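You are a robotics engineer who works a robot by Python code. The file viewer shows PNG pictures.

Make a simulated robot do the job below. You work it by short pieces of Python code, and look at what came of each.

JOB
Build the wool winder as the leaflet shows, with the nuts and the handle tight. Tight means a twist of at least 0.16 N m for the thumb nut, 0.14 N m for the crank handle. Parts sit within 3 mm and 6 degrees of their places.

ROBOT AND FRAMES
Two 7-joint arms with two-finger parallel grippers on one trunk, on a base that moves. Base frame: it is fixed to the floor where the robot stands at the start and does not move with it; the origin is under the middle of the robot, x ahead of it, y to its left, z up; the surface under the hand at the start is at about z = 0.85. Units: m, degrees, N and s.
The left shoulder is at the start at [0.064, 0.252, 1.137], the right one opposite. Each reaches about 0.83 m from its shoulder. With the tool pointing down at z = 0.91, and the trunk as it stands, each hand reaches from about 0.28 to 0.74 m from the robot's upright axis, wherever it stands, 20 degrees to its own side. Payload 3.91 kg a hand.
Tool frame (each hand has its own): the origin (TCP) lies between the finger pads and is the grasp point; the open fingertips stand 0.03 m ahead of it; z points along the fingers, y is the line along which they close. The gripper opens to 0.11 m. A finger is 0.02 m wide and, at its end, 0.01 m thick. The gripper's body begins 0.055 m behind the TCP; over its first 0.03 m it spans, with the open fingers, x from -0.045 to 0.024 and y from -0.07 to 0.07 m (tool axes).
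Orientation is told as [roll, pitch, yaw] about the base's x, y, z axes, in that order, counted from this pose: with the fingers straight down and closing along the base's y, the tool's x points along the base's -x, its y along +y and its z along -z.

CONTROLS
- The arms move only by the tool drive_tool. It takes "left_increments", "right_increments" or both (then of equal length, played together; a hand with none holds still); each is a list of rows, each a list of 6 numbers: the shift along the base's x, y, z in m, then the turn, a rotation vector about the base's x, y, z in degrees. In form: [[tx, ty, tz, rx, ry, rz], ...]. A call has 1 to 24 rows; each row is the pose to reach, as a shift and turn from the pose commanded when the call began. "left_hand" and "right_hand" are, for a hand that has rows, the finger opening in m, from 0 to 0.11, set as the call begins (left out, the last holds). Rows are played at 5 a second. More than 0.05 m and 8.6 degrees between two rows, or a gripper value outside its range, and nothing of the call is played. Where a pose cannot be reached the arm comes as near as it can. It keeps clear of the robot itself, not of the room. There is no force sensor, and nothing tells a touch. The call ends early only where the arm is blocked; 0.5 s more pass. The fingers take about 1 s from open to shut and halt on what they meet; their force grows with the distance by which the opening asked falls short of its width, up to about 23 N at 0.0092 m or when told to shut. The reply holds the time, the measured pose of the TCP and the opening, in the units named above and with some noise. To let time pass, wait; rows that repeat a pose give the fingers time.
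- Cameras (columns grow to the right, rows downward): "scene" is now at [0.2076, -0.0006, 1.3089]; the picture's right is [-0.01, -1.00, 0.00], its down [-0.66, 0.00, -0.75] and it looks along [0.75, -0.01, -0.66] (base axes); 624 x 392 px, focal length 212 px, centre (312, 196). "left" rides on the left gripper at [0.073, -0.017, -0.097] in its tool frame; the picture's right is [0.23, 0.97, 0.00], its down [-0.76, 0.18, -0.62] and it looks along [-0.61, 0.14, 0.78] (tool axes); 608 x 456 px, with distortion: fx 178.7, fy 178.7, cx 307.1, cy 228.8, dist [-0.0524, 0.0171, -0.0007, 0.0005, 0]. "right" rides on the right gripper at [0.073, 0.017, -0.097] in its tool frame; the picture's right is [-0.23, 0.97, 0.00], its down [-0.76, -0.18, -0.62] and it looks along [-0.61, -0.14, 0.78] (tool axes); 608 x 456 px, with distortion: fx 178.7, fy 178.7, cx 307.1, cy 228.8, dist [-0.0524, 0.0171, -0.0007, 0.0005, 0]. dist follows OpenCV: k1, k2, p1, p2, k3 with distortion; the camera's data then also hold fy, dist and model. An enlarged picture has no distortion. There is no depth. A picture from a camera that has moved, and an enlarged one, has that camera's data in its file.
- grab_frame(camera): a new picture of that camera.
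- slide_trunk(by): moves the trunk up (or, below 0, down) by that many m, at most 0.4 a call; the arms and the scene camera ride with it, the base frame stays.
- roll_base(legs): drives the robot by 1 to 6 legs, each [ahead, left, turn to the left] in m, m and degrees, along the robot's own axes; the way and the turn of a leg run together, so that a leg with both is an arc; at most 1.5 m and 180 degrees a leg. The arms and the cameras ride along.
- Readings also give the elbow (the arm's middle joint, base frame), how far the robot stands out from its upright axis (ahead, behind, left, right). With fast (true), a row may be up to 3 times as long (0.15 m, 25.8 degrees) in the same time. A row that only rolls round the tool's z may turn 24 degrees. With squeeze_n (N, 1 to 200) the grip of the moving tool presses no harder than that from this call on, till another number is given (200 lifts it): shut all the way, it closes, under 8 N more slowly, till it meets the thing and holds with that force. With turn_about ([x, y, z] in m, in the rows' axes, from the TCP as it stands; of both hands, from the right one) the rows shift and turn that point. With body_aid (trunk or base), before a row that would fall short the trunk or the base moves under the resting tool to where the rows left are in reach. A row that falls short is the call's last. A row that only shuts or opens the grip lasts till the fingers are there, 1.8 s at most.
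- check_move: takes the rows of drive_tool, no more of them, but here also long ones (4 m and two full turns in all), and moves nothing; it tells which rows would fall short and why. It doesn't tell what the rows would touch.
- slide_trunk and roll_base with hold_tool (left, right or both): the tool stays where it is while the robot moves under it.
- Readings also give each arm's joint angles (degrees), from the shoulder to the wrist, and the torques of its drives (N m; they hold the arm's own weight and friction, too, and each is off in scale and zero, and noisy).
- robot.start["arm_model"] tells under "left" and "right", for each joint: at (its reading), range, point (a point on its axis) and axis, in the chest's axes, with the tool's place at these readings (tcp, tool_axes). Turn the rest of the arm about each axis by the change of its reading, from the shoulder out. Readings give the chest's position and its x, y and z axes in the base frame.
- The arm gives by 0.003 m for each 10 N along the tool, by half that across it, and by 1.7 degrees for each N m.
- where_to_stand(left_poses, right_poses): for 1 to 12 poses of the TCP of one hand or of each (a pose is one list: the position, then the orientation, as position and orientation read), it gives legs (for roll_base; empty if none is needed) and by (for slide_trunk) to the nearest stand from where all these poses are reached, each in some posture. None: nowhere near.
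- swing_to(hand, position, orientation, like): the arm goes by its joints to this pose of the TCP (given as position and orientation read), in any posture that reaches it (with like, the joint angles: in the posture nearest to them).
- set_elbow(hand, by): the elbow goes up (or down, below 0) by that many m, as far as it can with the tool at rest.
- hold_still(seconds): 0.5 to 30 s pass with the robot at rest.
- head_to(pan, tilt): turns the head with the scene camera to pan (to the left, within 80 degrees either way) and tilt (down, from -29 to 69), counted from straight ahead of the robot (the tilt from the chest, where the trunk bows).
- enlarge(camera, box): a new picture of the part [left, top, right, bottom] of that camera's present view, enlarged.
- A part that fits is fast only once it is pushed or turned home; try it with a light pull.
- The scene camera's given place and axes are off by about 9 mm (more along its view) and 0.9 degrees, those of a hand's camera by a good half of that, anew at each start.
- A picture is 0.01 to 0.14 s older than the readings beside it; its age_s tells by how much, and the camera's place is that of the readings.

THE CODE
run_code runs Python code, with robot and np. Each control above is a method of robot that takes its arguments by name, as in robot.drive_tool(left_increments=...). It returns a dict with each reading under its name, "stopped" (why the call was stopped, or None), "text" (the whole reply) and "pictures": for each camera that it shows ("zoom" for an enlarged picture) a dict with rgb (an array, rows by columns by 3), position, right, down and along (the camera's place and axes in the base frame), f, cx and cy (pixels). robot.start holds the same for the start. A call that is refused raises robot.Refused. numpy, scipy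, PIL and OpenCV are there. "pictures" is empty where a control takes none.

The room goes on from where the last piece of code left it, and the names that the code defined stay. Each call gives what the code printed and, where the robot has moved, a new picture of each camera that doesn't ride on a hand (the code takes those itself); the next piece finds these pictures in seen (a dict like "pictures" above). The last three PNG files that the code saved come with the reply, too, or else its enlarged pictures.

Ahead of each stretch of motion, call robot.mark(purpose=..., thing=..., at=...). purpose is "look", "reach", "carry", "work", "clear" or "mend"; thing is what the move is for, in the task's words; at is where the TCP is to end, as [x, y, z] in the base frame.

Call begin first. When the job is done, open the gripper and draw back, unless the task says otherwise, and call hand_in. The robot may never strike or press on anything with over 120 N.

Request:
begin()

```text
The code runs in /workdir/runs/start0.
clock: 0.0
left_position: [0.4678, 0.1681, 1.0693]
left_orientation: [-0.1, -0.1, 0.0]
left_width: 0.1099
left_joint angles: [118.7, 37.4, -70.9, 106.7, 97.7, -108.8, 70.8]
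left_joint torques: [16.31, 0.4, 9.71, -0.45, 0.04, 0.07, 0.03]
left_elbow: [0.347, 0.4296, 1.1546]
right_position: [0.3116, -0.191, 1.1994]
right_orientation: [0.0, 0.0, 0.0]
right_width: 0.1099
right_joint angles: [137.2, 43.5, -60.4, 123.0, -50.3, 115.2, -87.2]
right_joint torques: [11.64, -1.45, 5.44, -3.08, 0.09, -0.05, -0.04]
right_elbow: [0.3057, -0.4617, 1.2421]
trunk travel left (down, up): [-0.4, 0.114]
robot x, y, heading: [0.0025, -0.0017, -0.1]
stands out: [0.515, 0.291, 0.504, 0.537]
chest position: [0.0454, -0.0001, 1.1445]
chest axes: [[0.8926, 0.0, -0.4508], [0.0, 1.0, 0.0], [0.4508, 0.0, 0.8926]]
head pan, tilt: [-0.4, 41.6]
at 0 s; pictures: scene
```

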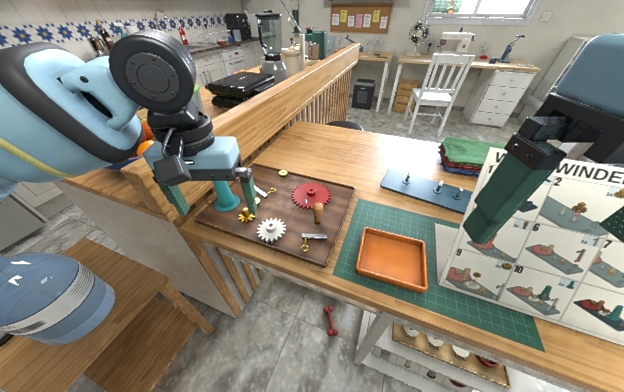

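```python
import numpy as np
from PIL import Image
print(robot.start.keys())
print(robot.start['arm_model'])
for k,v in robot.start['pictures']['scene'].items():
    if k!='rgb': print(k,v)
def save(p,name,scale=1):
    im=Image.fromarray(p['rgb'].astype(np.uint8))
    if scale!=1: im=im.resize((int(im.width*scale),int(im.height*scale)),Image.LANCZOS)
    im.save(name)
r=robot.grab_frame(camera='right'); pr=r['pictures']['right']; save(pr,'right.png',2)
r=robot.grab_frame(camera='left'); pl=r['pictures']['left']; save(pl,'left.png',2)
r=robot.enlarge(camera='scene',box=[430,130,624,350]); print(r['text']); save(r['pictures']['zoom'],'z.png')
```

```text
dict_keys(['stopped', 'text', 'clock', 'left_position', 'left_orientation', 'left_width', 'left_joint angles', 'left_joint torques', 'left_elbow', 'right_position', 'right_orientation', 'right_width', 'right_joint angles', 'right_joint torques', 'right_elbow', 'trunk travel left (down, up)', 'robot x, y, heading', 'stands out', 'chest position', 'chest axes', 'head pan, tilt', 'pictures', 'arm_model'])
{'left': {'at': [118.74, 37.41, -70.94, 106.68, 97.66, -108.81, 70.82], 'range': [[-66.0, 170.0], [-23.0, 147.0], [-147.0, 147.0], [2.0, 144.0], [-164.0, 164.0], [-115.0, 115.0], [-172.0, 172.0]], 'point': [[0.02, 0.182, 0.0], [0.02, 0.252, 0.0], [0.0895, 0.3126, 0.0381], [0.2622, 0.4316, 0.144], [0.2982, 0.3548, 0.202], [0.3257, 0.1681, 0.2916], [0.3505, 0.1681, 0.2425]], 'axis': [[0.0, -1.0, 0.0], [-0.4808, 0.0, 0.8768], [-0.6965, -0.6075, -0.3819], [0.6284, -0.2594, -0.7334], [-0.132, 0.8935, -0.4292], [-0.8435, -0.3286, -0.4248], [-0.4502, 0.0015, 0.8929]], 'slides': [False, False, False, False, False, False, False], 'tcp': [0.4113, 0.1679, 0.122], 'tool_axes': [[-0.8929, -0.0001, -0.4502], [0.0006, 1.0, -0.0013], [0.4502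, -0.0015, -0.8929]]}, 'right': {'at': [137.24, 43.46, -60.45, 122.96, -50.32, 115.16, -87.2], 'range': [[-66.0, 170.0], [-23.0, 147.0], [-147.0, 147.0], [2.0, 144.0], [-164.0, 164.0], [-115.0, 115.0], [-172.0, 172.0]], 'point': [[0.02, -0.182, 0.0], [0.02, -0.252, 0.0], [0.0692, -0.3207, 0.0532], [0.1853, -0.462, 0.2006], [0.1757, -0.3801, 0.262], [0.1275, -0.1913, 0.3371], [0.1523, -0.1913, 0.288]], 'axis': [[0.0, -1.0, 0.0], [0.7342, 0.0, -0.6789], [0.4928, -0.6878, 0.5329], [-0.869, -0.358, 0.3415], [-0.2311, 0.904, 0.3596], [-0.8916, -0.0488, -0.4503], [0.4508, 0.0, -0.8926]], 'slides': [False, False, False, False, False, False, False], 'tcp': [0.2131, -0.1913, 0.1675], 'tool_axes': [[-0.8926, 0.0, -0.4508], [0.0, 1.0, 0.0], [0.4508, 0.0, -0.8926]]}}
position [ 2.0760e-01 -6.0000e-04  1.3089e+00]
right [-0.0068 -1.      0.    ]
down [-0.6644  0.0045 -0.7474]
along [ 0.7474 -0.005  -0.6644]
f 211.9
cx 312.0
cy 196.0
age_s 0.099
1.78 times; it has an f, cx and cy of its own
at 0 s; pictures: right.png, left.png, z.png
```

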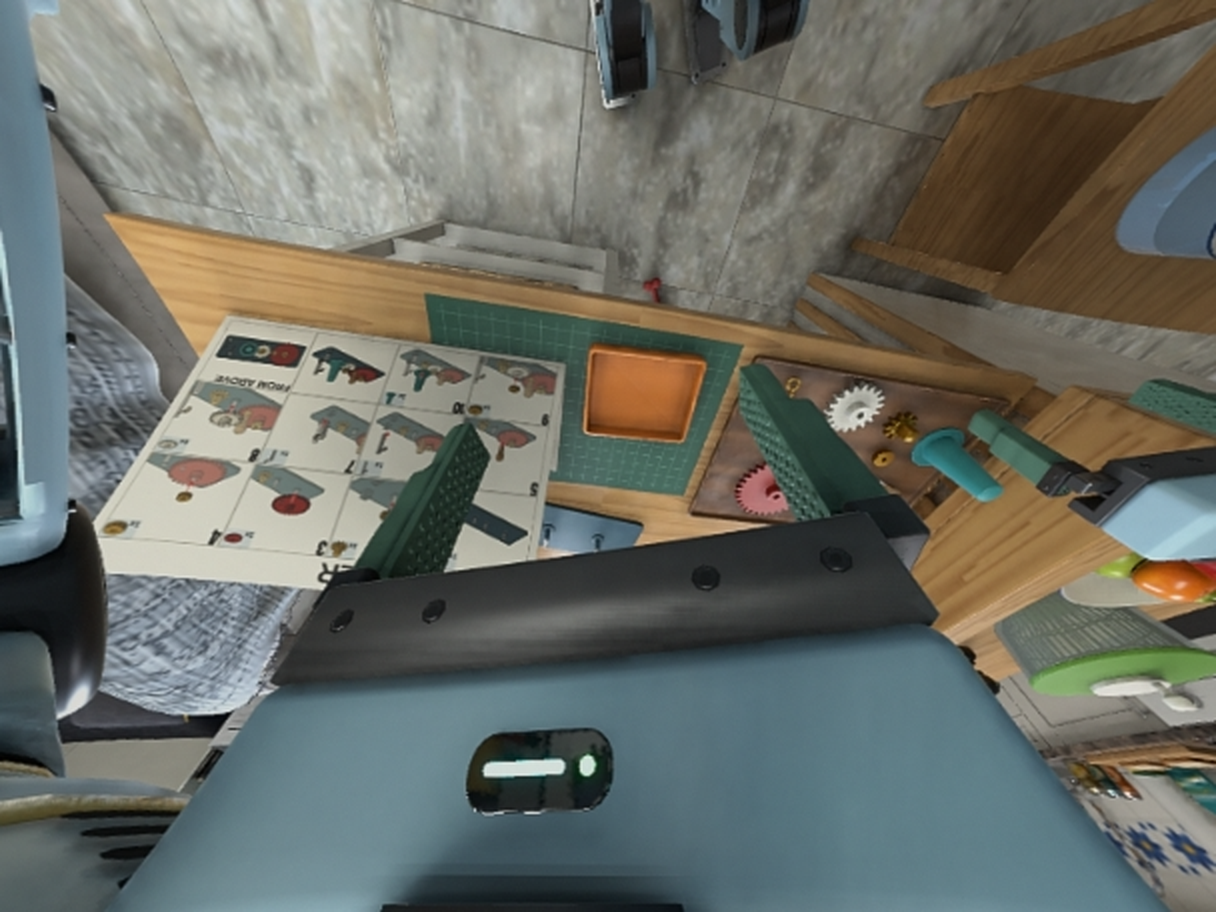

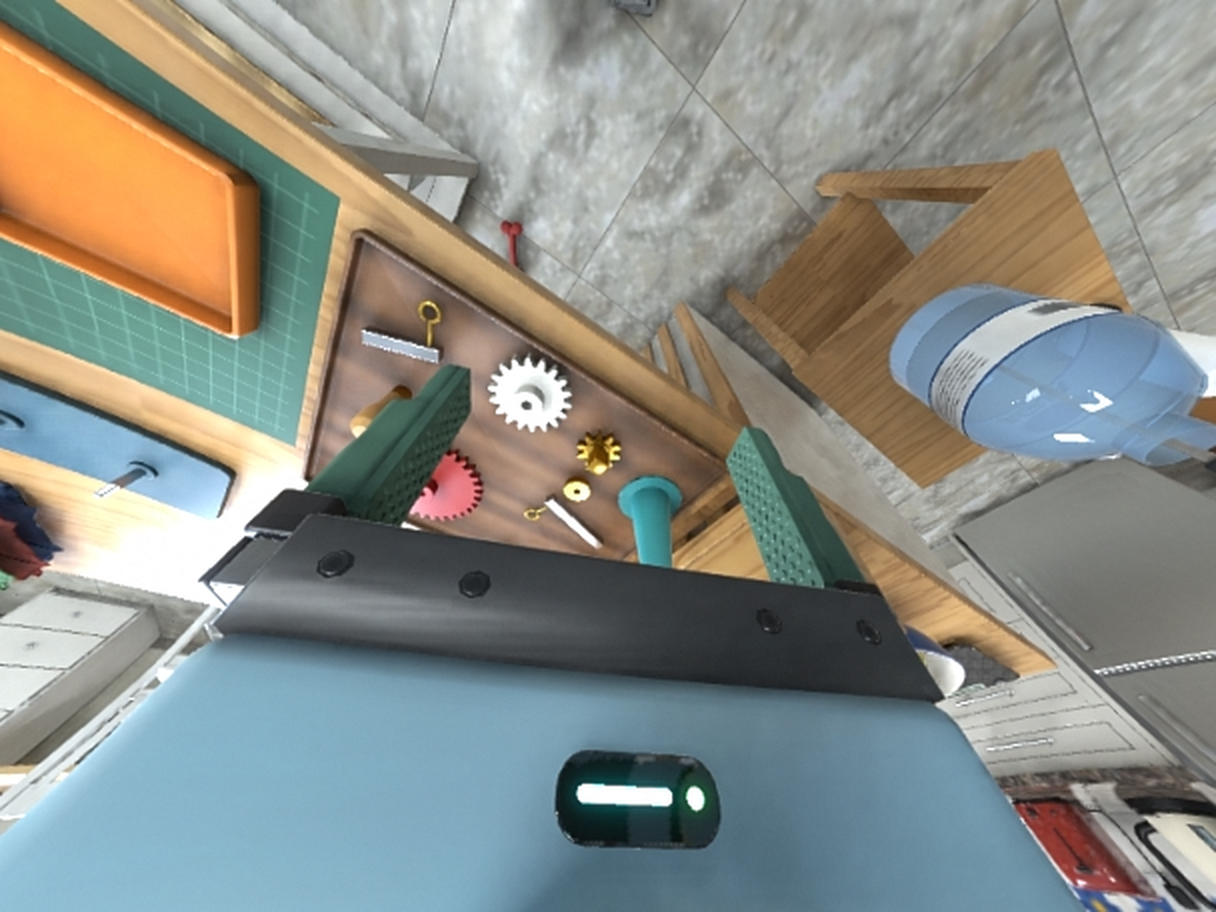

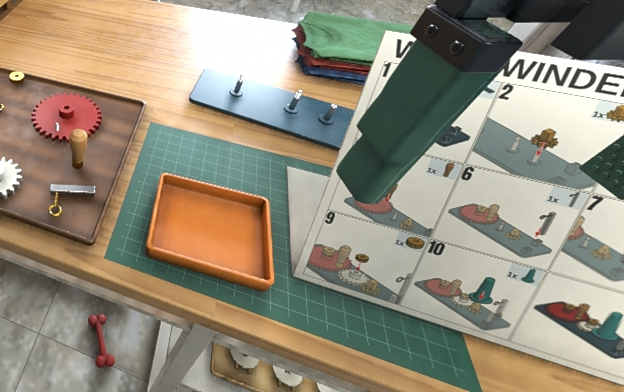

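```python
def zoom(cam,box,name=None,rot=False,scale=1):
    r=robot.enlarge(camera=cam,box=box); p=r['pictures']['zoom']
    if name:
        im=Image.fromarray(p['rgb'].astype(np.uint8))
        if rot: im=im.rotate(180)
        if scale!=1: im=im.resize((int(im.width*scale),int(im.height*scale)),Image.LANCZOS)
        im.save(name)
    return p
p=zoom('right',[40,150,290,300],'a.png',True,2)
print(p['rgb'].shape)
p=zoom('right',[45,205,165,295],'b.png',True,2)
p=zoom('right',[170,160,290,250],'c.png',True,2)
```

```text
(454, 608, 3)
at 0 s; pictures: a.png, b.png, c.png
```

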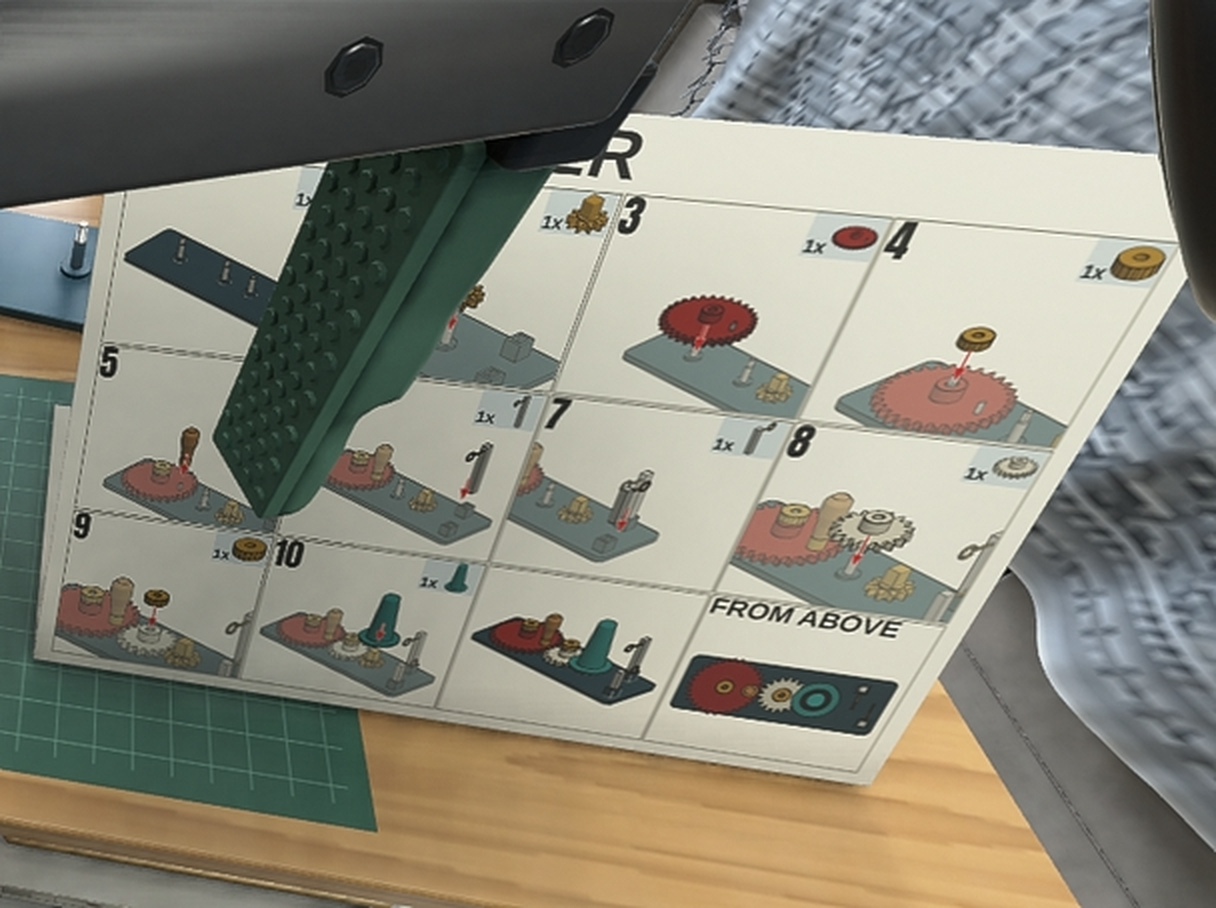

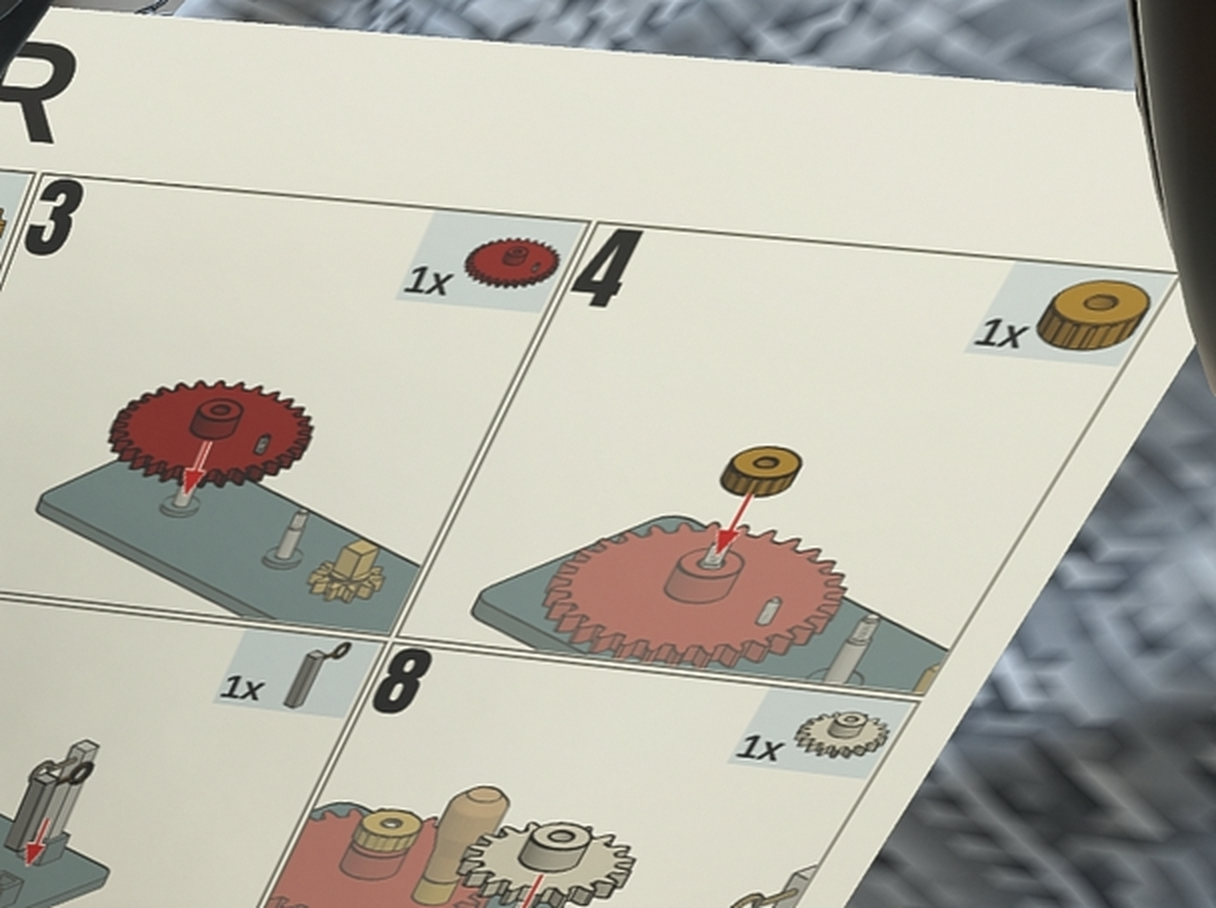

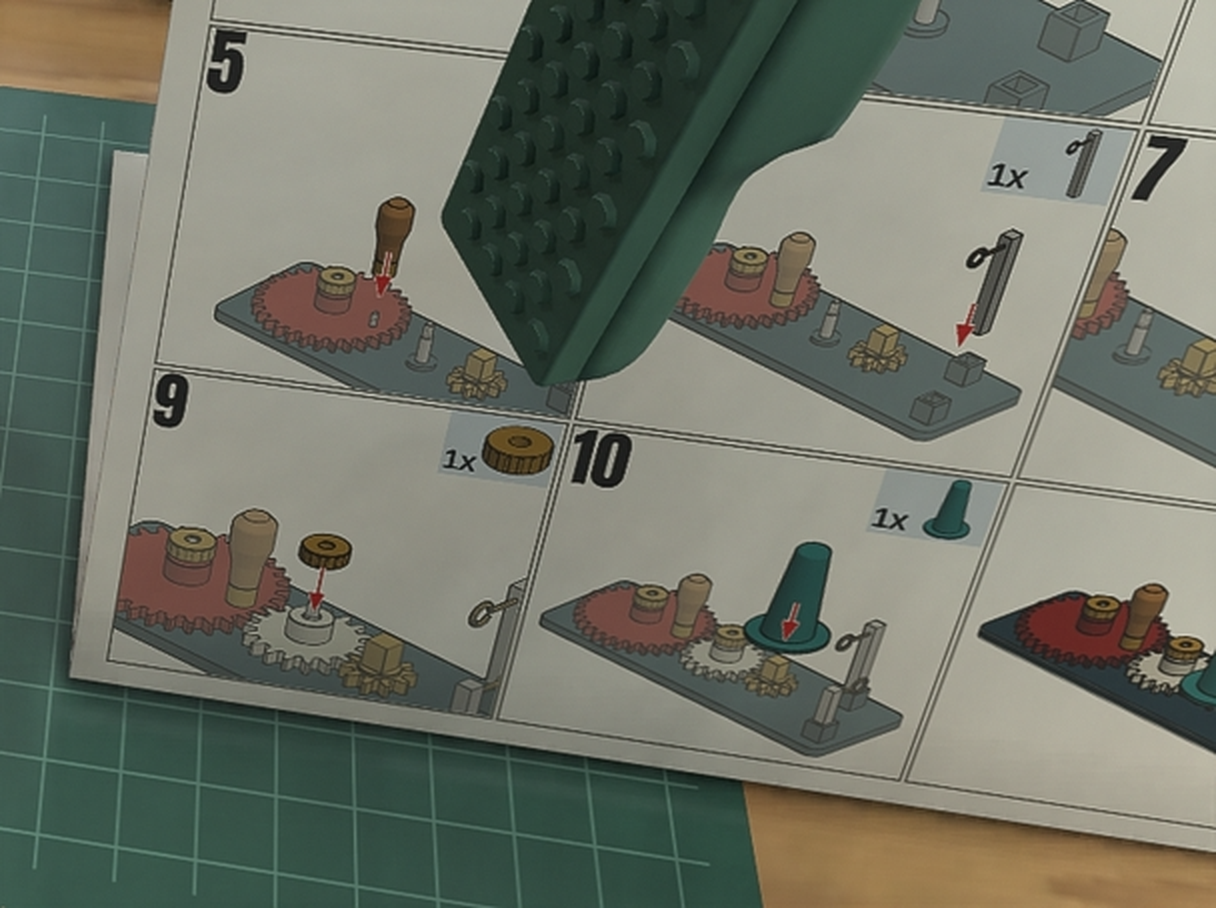

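```python
p=zoom('right',[100,158,200,203],'a.png',True,2)
p=zoom('right',[130,190,210,250],'b.png',True,2)
p=zoom('scene',[520,170,624,240],'c.png',False,2)
```

```text
at 0 s; pictures: a.png, b.png, c.png
```

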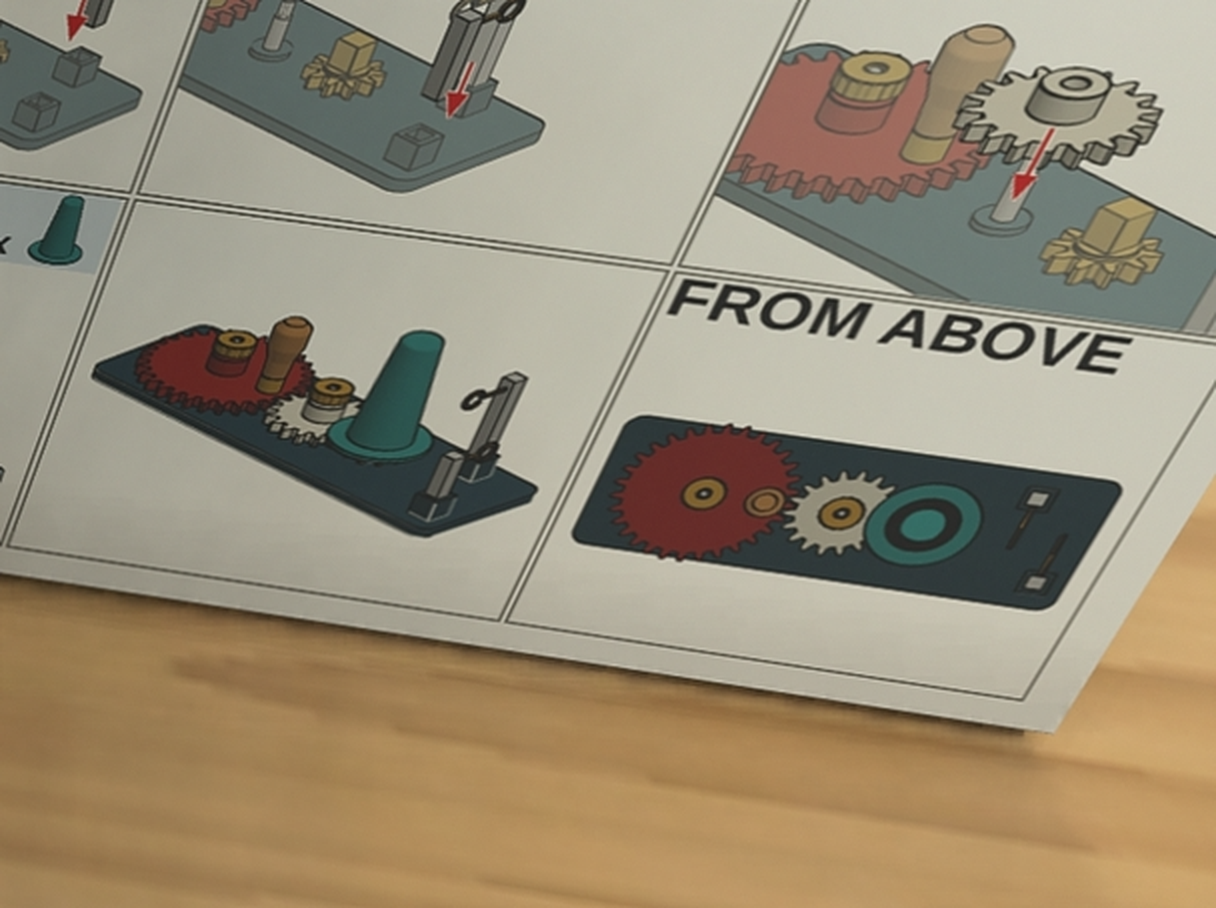

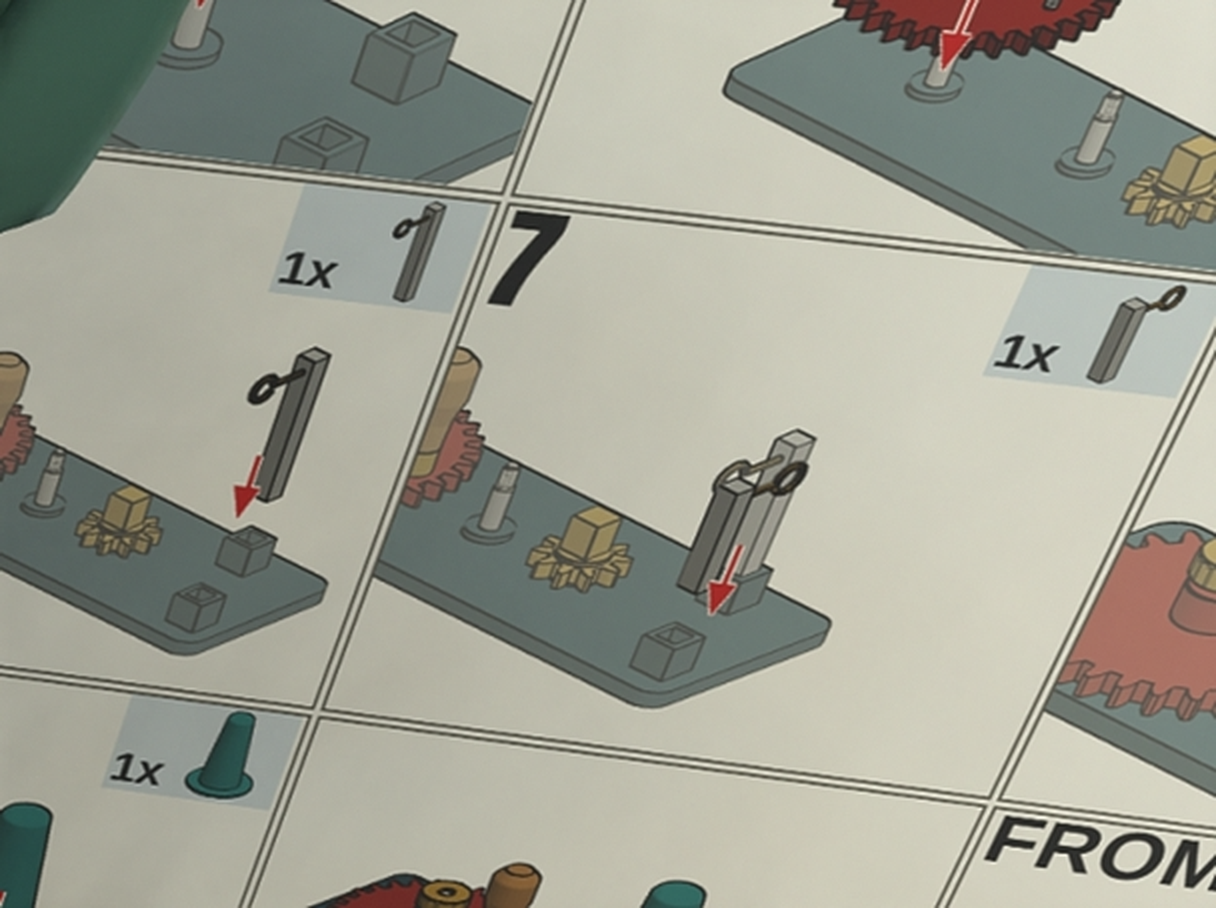

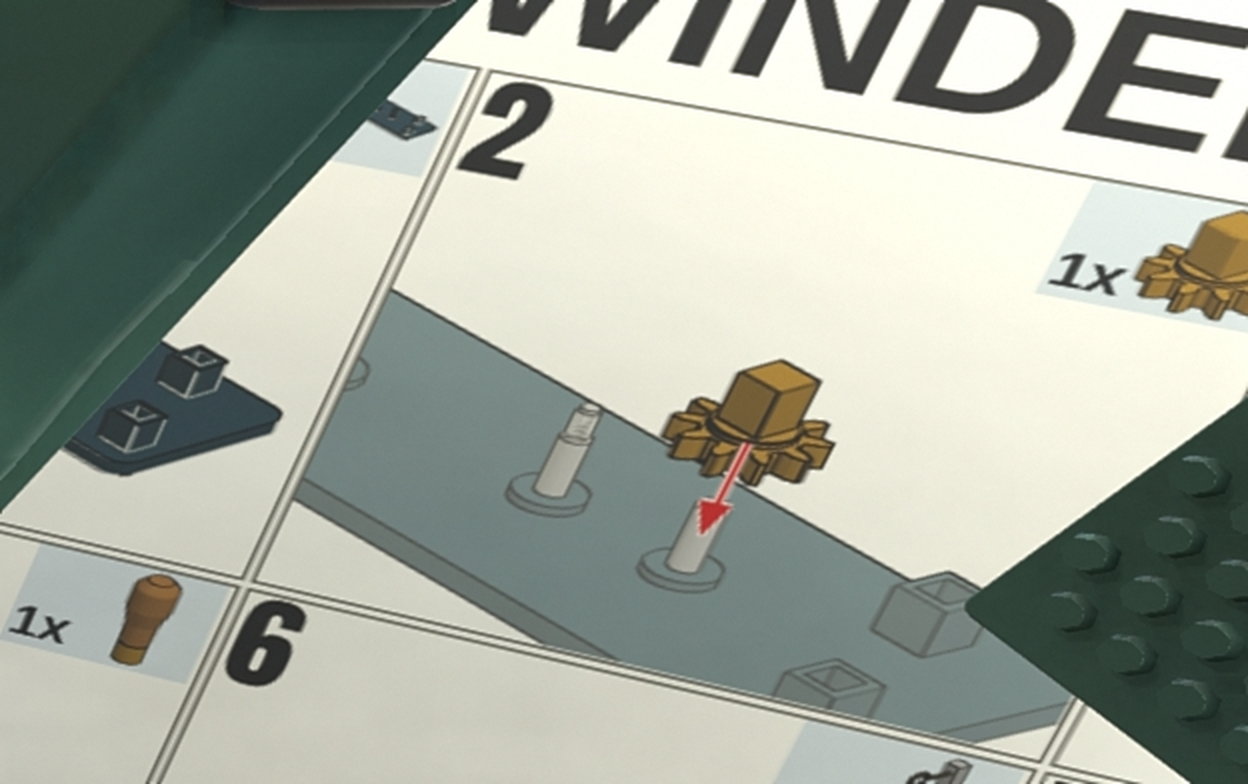

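```python
p=zoom('scene',[195,155,365,270],'a.png',False,2)
p=zoom('left',[170,140,350,290],'b.png',False,2)
p=zoom('scene',[375,160,480,226],'c.png',False,2)
```

```text
at 0 s; pictures: a.png, b.png, c.png
```

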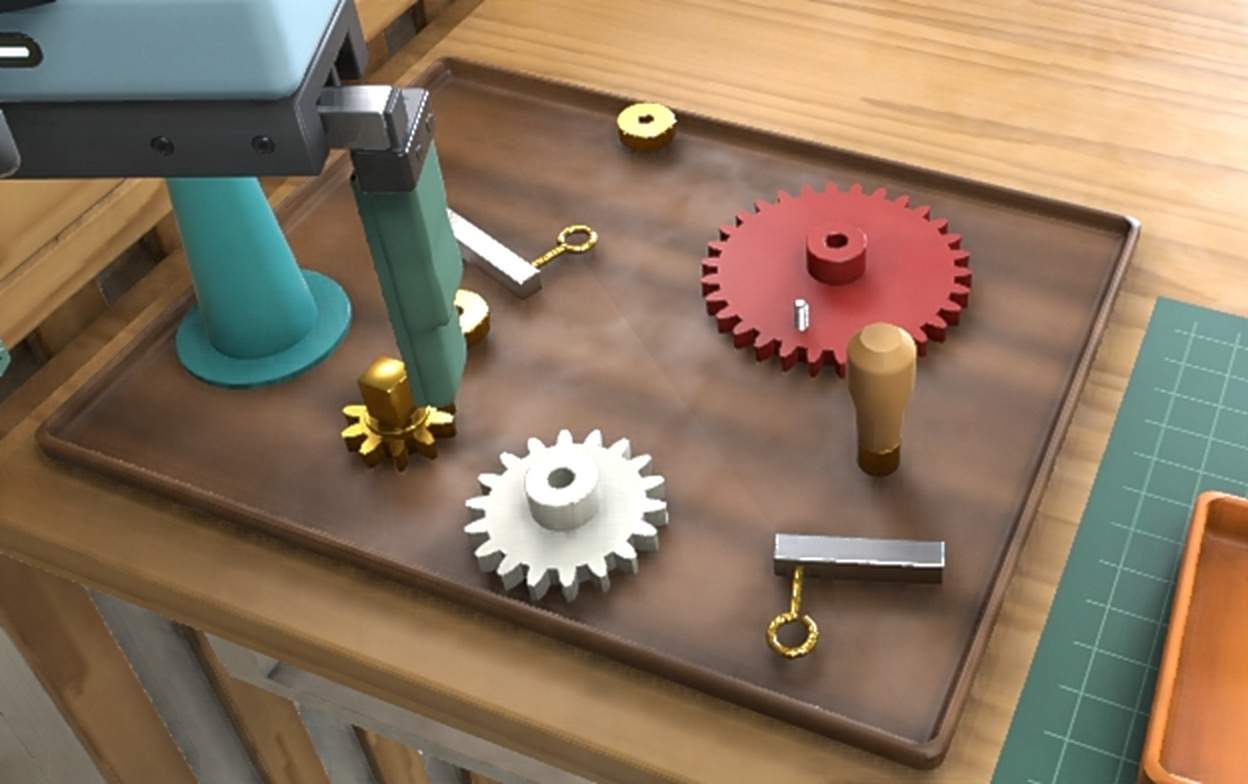

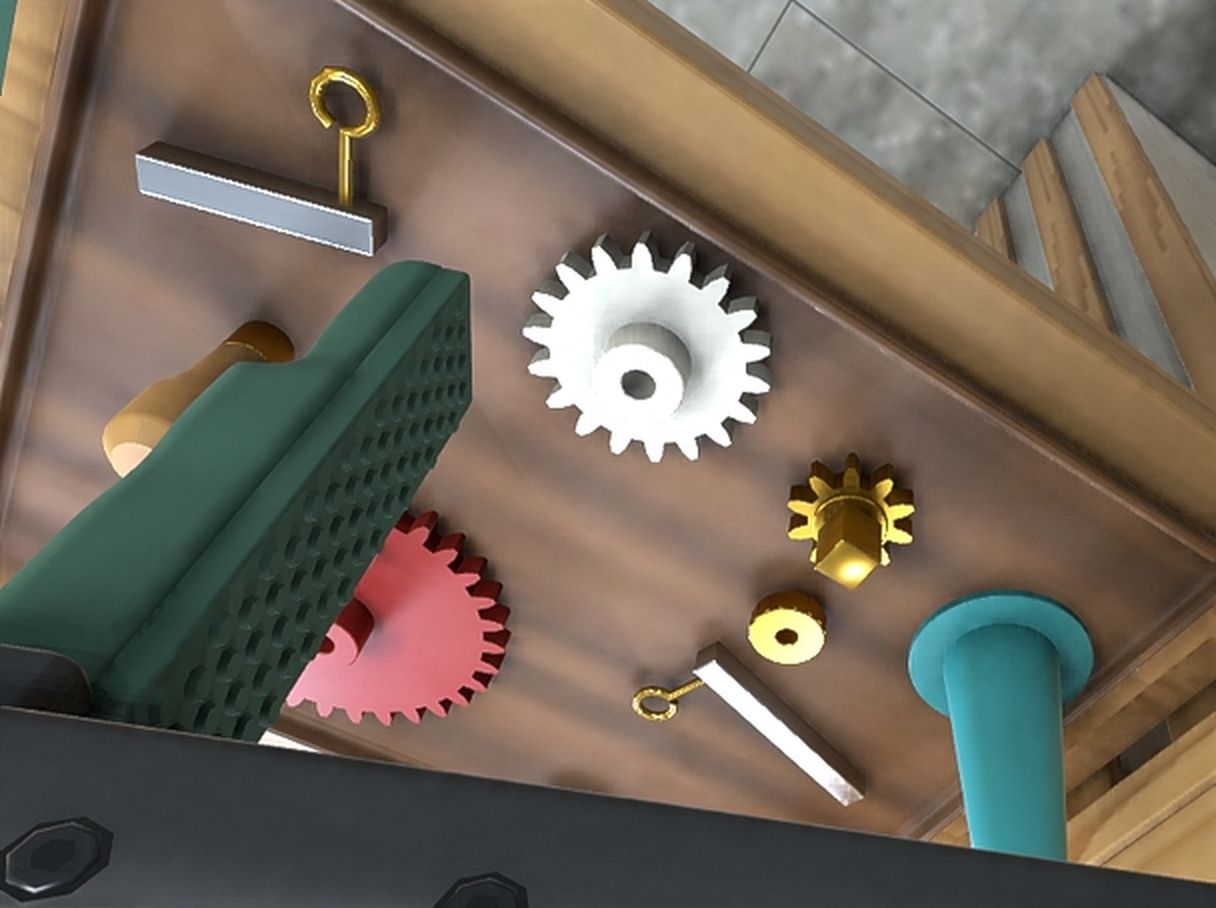

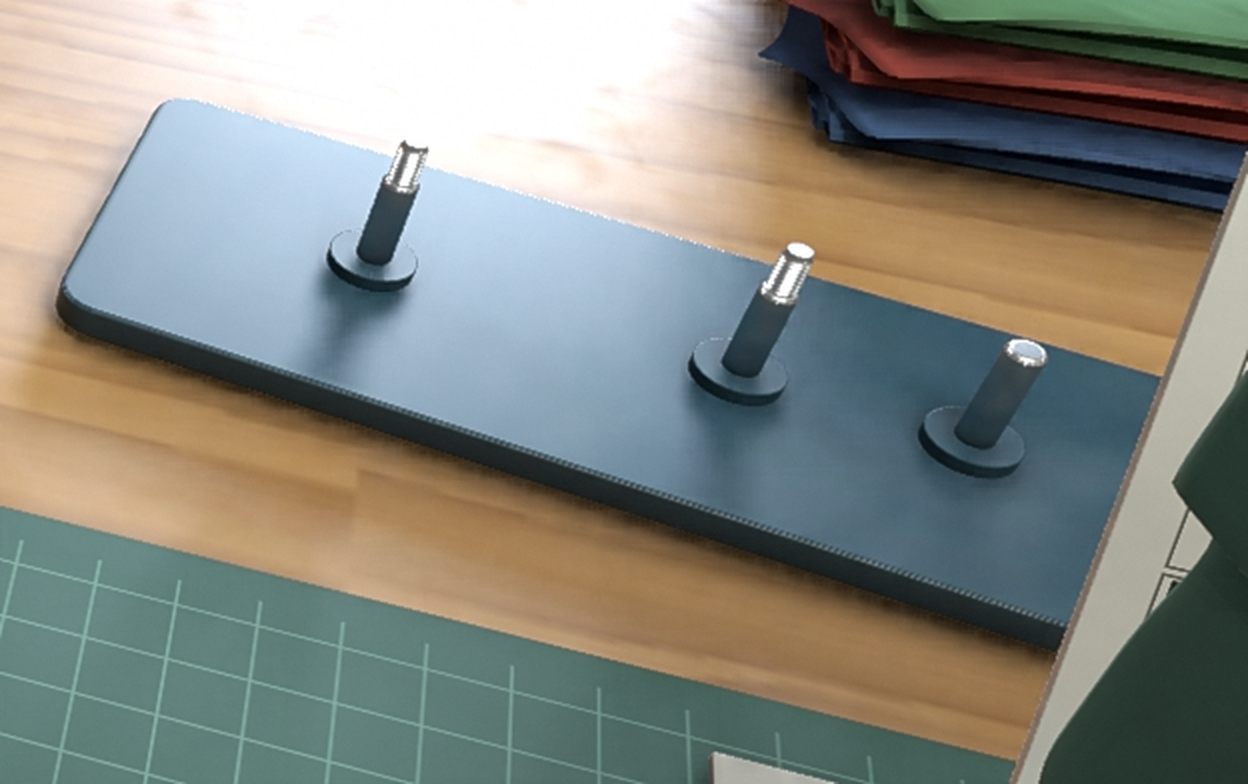

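```python
import cv2
from scipy.spatial.transform import Rotation as Rot
np.set_printoptions(precision=4,suppress=True,linewidth=150)
def ray(p,u,v):
    if p.get('dist') is not None and np.any(np.array(p['dist'])!=0):
        K=np.array([[p['f'],0,p['cx']],[0,p.get('fy',p['f']),p['cy']],[0,0,1.]])
        x,y=cv2.undistortPointsIter(np.array([[[u,v]]],float),K,np.array(p['dist'],float),None,None,(3,100,1e-9))[0,0]
    else:
        x=(u-p['cx'])/p['f']; y=(v-p['cy'])/p.get('fy',p['f'])
    d=np.array(p['along'])+x*np.array(p['right'])+y*np.array(p['down'])
    return np.array(p['position'],float),d/np.linalg.norm(d)
def onz(p,u,v,z):
    o,d=ray(p,u,v); return o+d*(z-o[2])/d[2]
def tri(*obs):
    A=np.zeros((3,3));b=np.zeros(3);rs=[]
    for p,u,v in obs:
        o,d=ray(p,u,v);M=np.eye(3)-np.outer(d,d);A+=M;b+=M@o;rs.append((o,M))
    X=np.linalg.solve(A,b)
    return X,[float(np.round(np.linalg.norm(M@(X-o))*1000,1)) for o,M in rs]
S1=zoom('scene',[195,155,365,270]); L1=zoom('left',[170,140,350,290]); S2=zoom('scene',[375,160,480,226])
for k,v in L1.items():
    if k!='rgb': print(k,v)
print('white hub',tri((S1,561/2,478/2),(L1,638/2,384/2)))
print('nut a',tri((S1,461/2,308/2),(L1,787/2,636/2)))
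print('pinion top',tri((S1,385/2,373/2),(L1,848/2,564/2)))
print('ring short',tri((S1,792/2,634/2),(L1,345/2,101/2)))
print('ring long',tri((S1,577/2,238/2),(L1,654/2,703/2)))
print('red hub',tri((S1,836/2,240/2),(L1,321/2,646/2)))
for n,(u,v) in dict(a=(372,258),b=(738,368),c=(972,438),c1=(60,300),c2=(170,98),e=(1060,625)).items(): print(n,onz(S2,u/2,v/2,0.862))
S0=robot.start['pictures']['scene']
for n,(u,v) in dict(l0=(439,282),l1=(624,341),e0=(196,236),e1=(624,380),o0=(356,272),o1=(427,291),o2=(425,240),o3=(365,230)).items(): print(n,onz(S0,u,v,0.85))
```

```text
position [0.3959 0.1497 1.1653]
right [-0.2276  0.9737 -0.0017]
down [0.7622 0.1792 0.6221]
along [ 0.6061  0.1403 -0.7829]
f 523.6
cx 448.1
cy 268.9
age_s 0.104
white hub (array([0.5799, 0.1074, 0.8739]), [0.5, 0.5])
nut a (array([0.7004, 0.1734, 0.8526]), [1.3, 1.3])
pinion top (array([0.6319, 0.1867, 0.8807]), [0.2, 0.2])
ring short (array([0.5179, 0.0164, 0.8569]), [1.3, 1.3])
ring long (array([0.745 , 0.1243, 0.8588]), [0.1, 0.1])
red hub (array([ 0.7208, -0.0012,  0.8773]), [0.0, 0.0])
a [ 0.7819 -0.3282  0.862 ]
b [ 0.7322 -0.412   0.862 ]
c [ 0.7031 -0.4613  0.862 ]
c1 [ 0.7632 -0.2333  0.862 ]
c2 [ 0.8638 -0.2926  0.862 ]
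e [ 0.6344 -0.4474  0.862 ]
l0 [ 0.4322 -0.2863  0.85  ]
l1 [ 0.318 -0.576  0.85 ]
e0 [0.5641 0.3089 0.85  ]
e1 [ 0.2637 -0.5154  0.85  ]
o0 [ 0.4575 -0.1045  0.85  ]
o1 [ 0.4123 -0.2511  0.85  ]
o2 [ 0.5468 -0.3015  0.85  ]
o3 [ 0.5815 -0.1494  0.85  ]
at 0 s; pictures: 014_zoom.png, 015_zoom.png, 016_zoom.png
```

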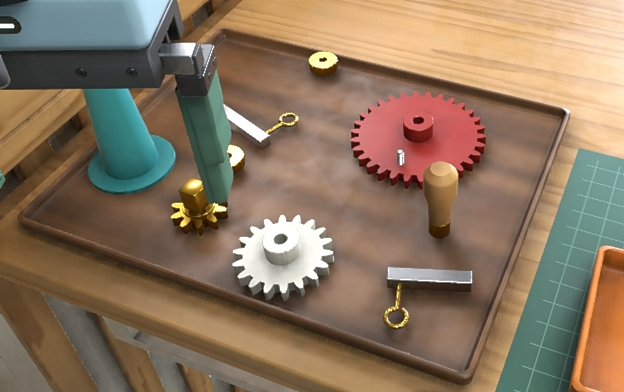

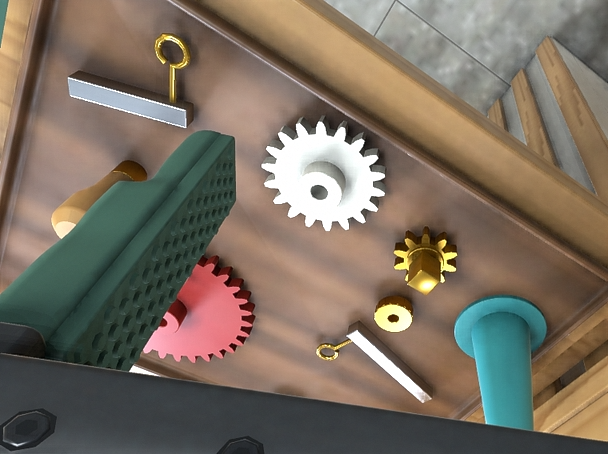

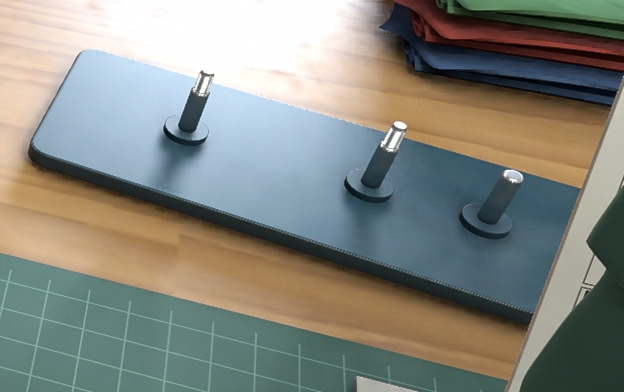

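```python
U=np.array([0.94,-0.342,0]);W=np.array([0.342,0.94,0])
def uw(X): X=np.array(X); return np.array([X@U,X@W,X[2]])
print('leaflet TL', tri((S0,491,147),(pr,538/2,556/2)))
for n,(u,v) in dict(bl=(565,362),br=(228,316)).items(): X=onz(pr,u/2,v/2,0.852);print(n,X,uw(X))
for n,(u,v) in dict(wheel=(622,108),wheel2=(760,55)).items(): X=onz(pr,u/2,v/2,0.08);print(n,X,uw(X))
X=onz(S0,358,364,0.0);print('cart foot',X,uw(X))
for n,P in dict(a=[0.782,-0.328,0.91],sock=[0.65,-0.55,0.95],nutb=[0.85,0.07,0.89],cone=[0.67,0.27,0.95]).items():
  for h in ['left','right']:
    r=robot.where_to_stand(**{h+'_poses':[P+[0,0,0]]}); print(n,h,r['text'])
r=robot.where_to_stand(left_poses=[[0.782,-0.328,0.91,0,0,-30],[0.703,-0.46,0.91,0,0,-30],[0.85,0.07,0.89,0,0,0],[0.67,0.27,0.95,0,0,0]]);print(r['text'])
r=robot.where_to_stand(right_poses=[[0.782,-0.328,0.91,0,0,-30],[0.65,-0.55,0.95,0,0,-30],[0.85,0.07,0.89,0,0,0],[0.67,0.27,0.95,0,0,0]]);print(r['text'])
p=zoom('right',[250,0,450,150],'a.png',True,2)
p=zoom('scene',[300,250,624,392],'b.png',False,2)
p=zoom('scene',[420,110,624,240],'c.png',False,2)
```

```text
leaflet TL (array([ 0.4763, -0.2808,  1.1365]), [24.6, 24.6])
bl [ 0.4131 -0.2821  0.852 ] [ 0.4848 -0.1239  0.852 ]
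br [ 0.2567 -0.6723  0.852 ] [ 0.4712 -0.5441  0.852 ]
wheel [ 0.1033 -0.1245  0.08  ] [ 0.1396 -0.0817  0.08  ]
wheel2 [0.0883 0.2088 0.08  ] [0.0116 0.2264 0.08  ]
cart foot [ 0.4358 -0.2281  0.    ] [ 0.4877 -0.0654  0.    ]
a left legs: [[0.15, -0.075, 0.0], [0.0, 0.0, -60.0]]
by: 0.0
a right legs: [[0.225, 0.075, 0.0]]
by: 0.0
sock left legs: [[0.075, -0.225, 0.0], [0.0, 0.0, -60.0]]
by: 0.0
sock right legs: [[0.15, -0.075, 0.0]]
by: 0.0
nutb left legs: [[0.15, -0.075, 0.0], [0.0, 0.0, -30.0]]
by: -0.1
nutb right legs: [[0.3, 0.225, 0.0]]
by: 0.0
cone left legs: [[0.15, 0.0, 0.0]]
by: 0.0
cone right legs: [[0.225, 0.225, 0.0]]
by: 0.0
legs: [[0.15, -0.075, 0.0], [0.0, 0.0, -60.0]]
by: -0.1
legs: [[0.225, 0.075, 0.0], [0.0, 0.0, 30.0]]
by: 0.0
at 0 s; pictures: scene, a.png, b.png, c.png
```

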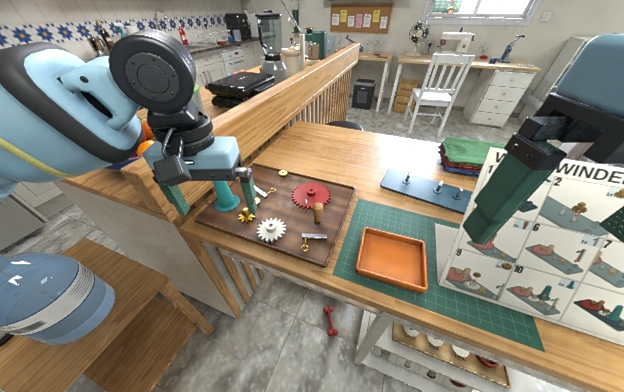

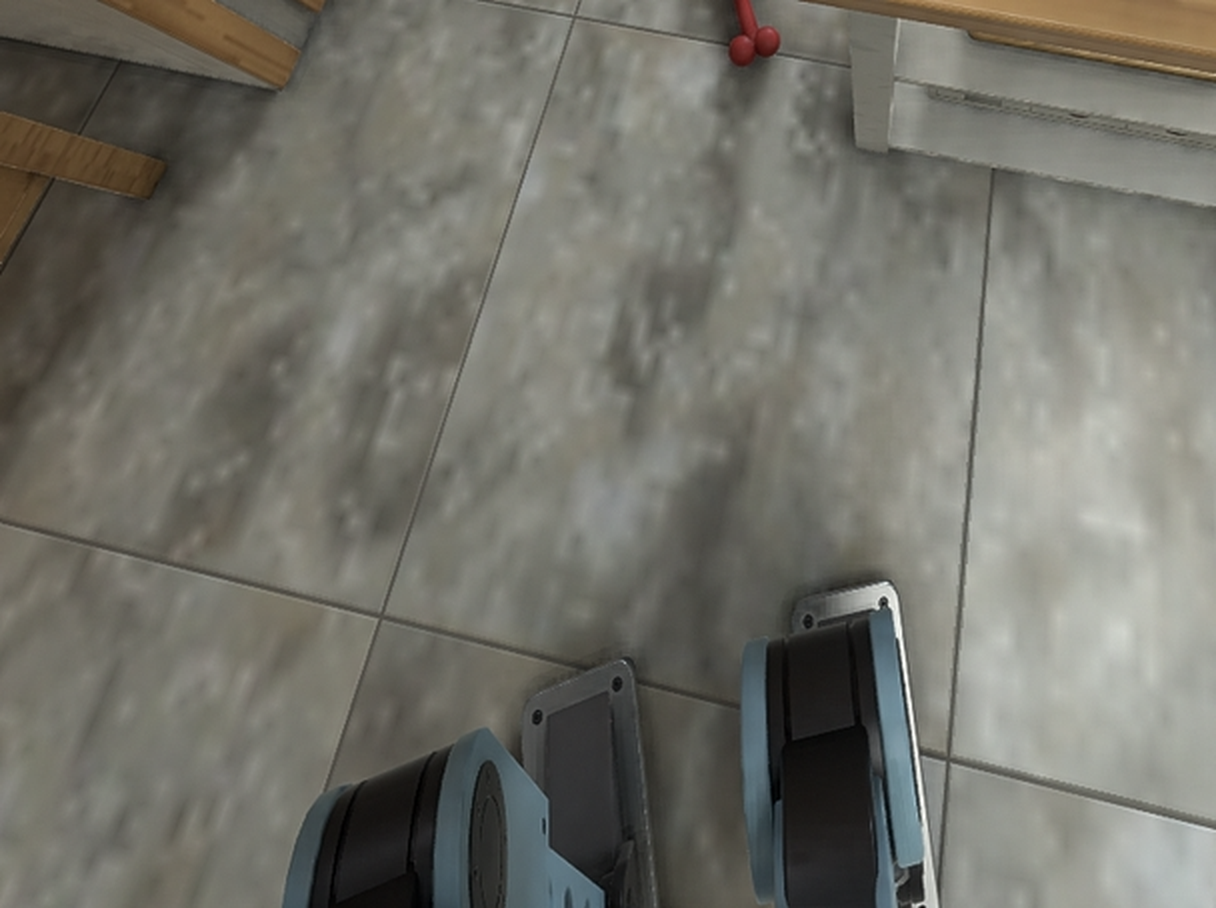

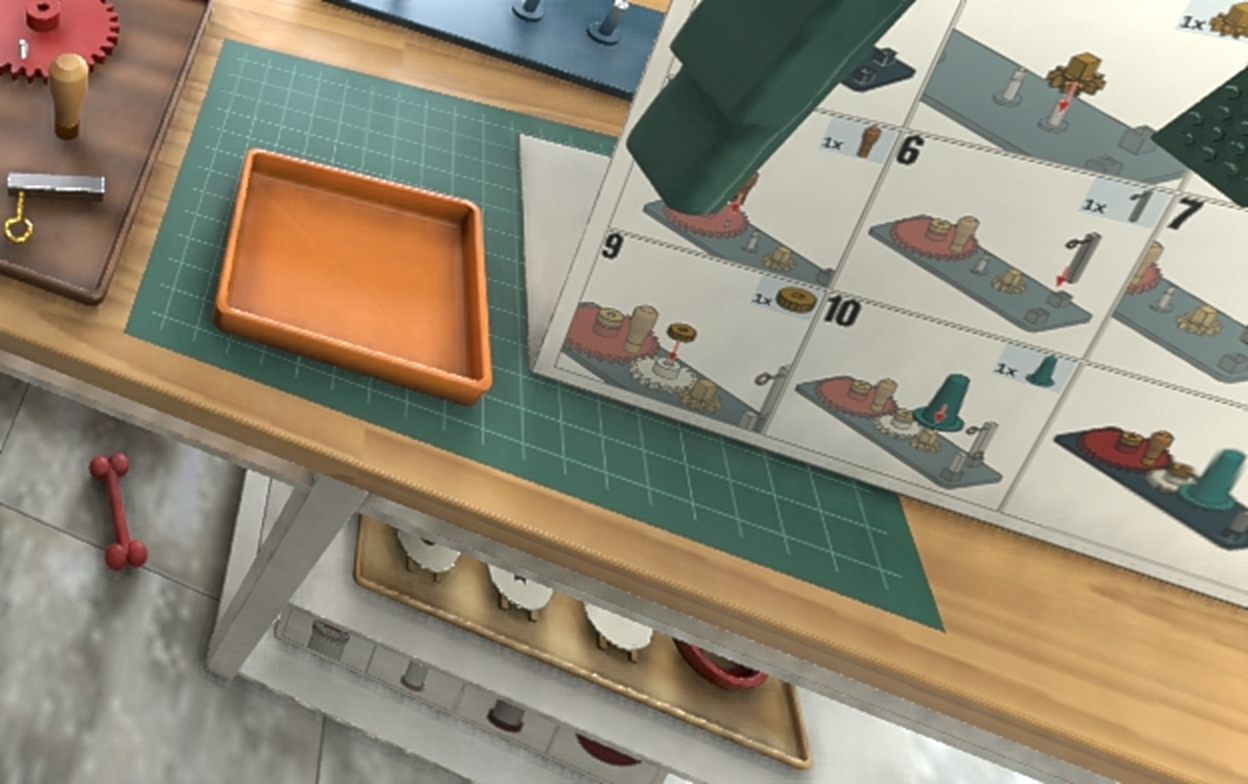

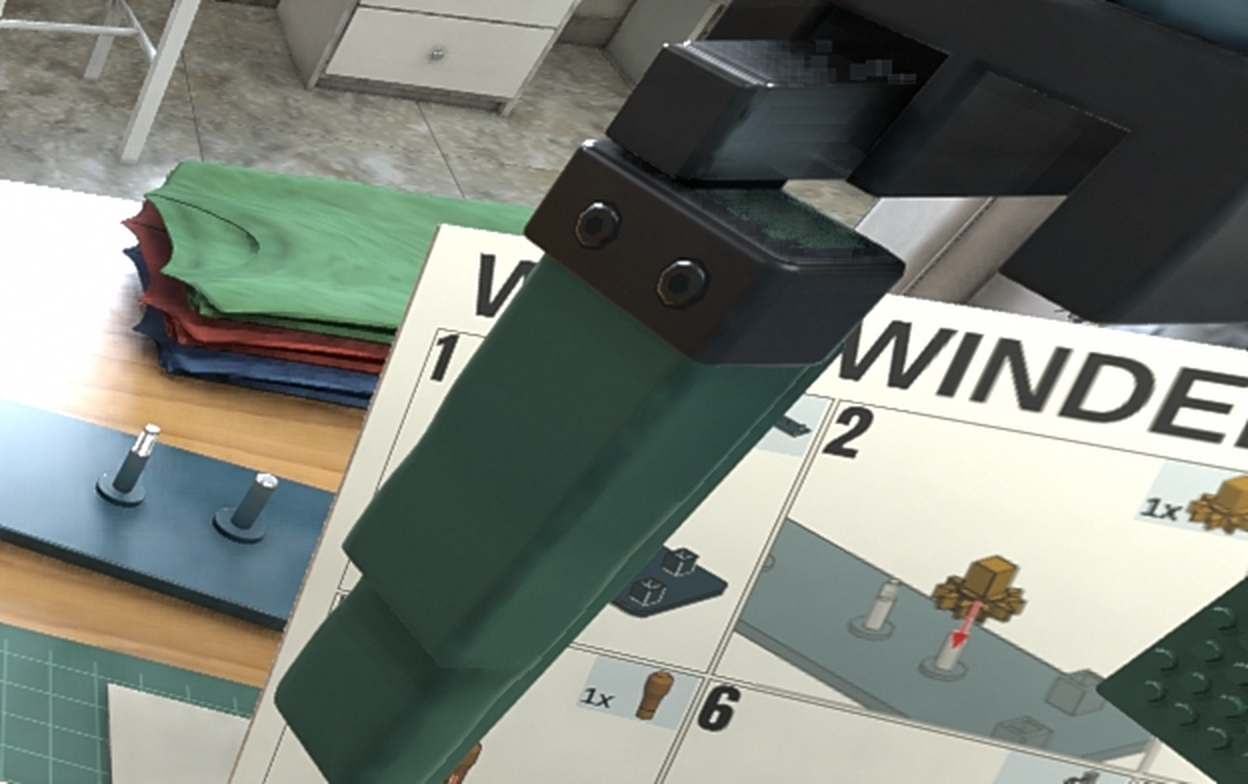

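```python
def onplane(p,u,v,n,c):
    o,d=ray(p,u,v); return o+d*(c-o@n)/(d@n)
X=onplane(S0,491,147,W,-0.124);print('leaflet top left',X,uw(X))
a=onz(S1,776/2,548/2,0.862);b=onz(S1,943/2,555/2,0.862);print('near post',a,b,np.linalg.norm(a-b))
a=onz(L1,372/2,238/2,0.862);b=onz(L1,139/2,175/2,0.862);print('near post',a,b,np.linalg.norm(a-b))
a=onz(L1,706/2,665/2,0.862);b=onz(L1,853/2,799/2,0.862);print('far post',a,b,np.linalg.norm(a-b))
print('nut b',onz(S1,646/2,120/2,0.862),np.linalg.norm(onz(S1,617/2,120/2,0.862)-onz(S1,676/2,120/2,0.862)))
print('nut a',onz(L1,787/2,636/2,0.862),np.linalg.norm(onz(L1,749/2,636/2,0.862)-onz(L1,826/2,636/2,0.862)))
A=zoom('left',[265,215,335,285],'a.png',False,2)
B=zoom('scene',[262,160,310,200],'b.png',False,2)
C=zoom('scene',[60,90,300,280],'c.png',False,2)
```

```text
leaflet top left [ 0.5603 -0.3358  1.1152] [ 0.6415 -0.124   1.1152]
near post [0.5549 0.0226 0.862 ] [ 0.5512 -0.0415  0.862 ] 0.06422344295555517
near post [0.5544 0.0238 0.862 ] [ 0.55   -0.0407  0.862 ] 0.06464914937783217
far post [0.7134 0.1434 0.862 ] [0.7852 0.2197 0.862 ] 0.10481190108962486
nut b [0.8387 0.0995 0.862 ] 0.03136622940974347
nut a [0.6895 0.173  0.862 ] 0.030792677862594077
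at 0 s; pictures: a.png, b.png, c.png
```

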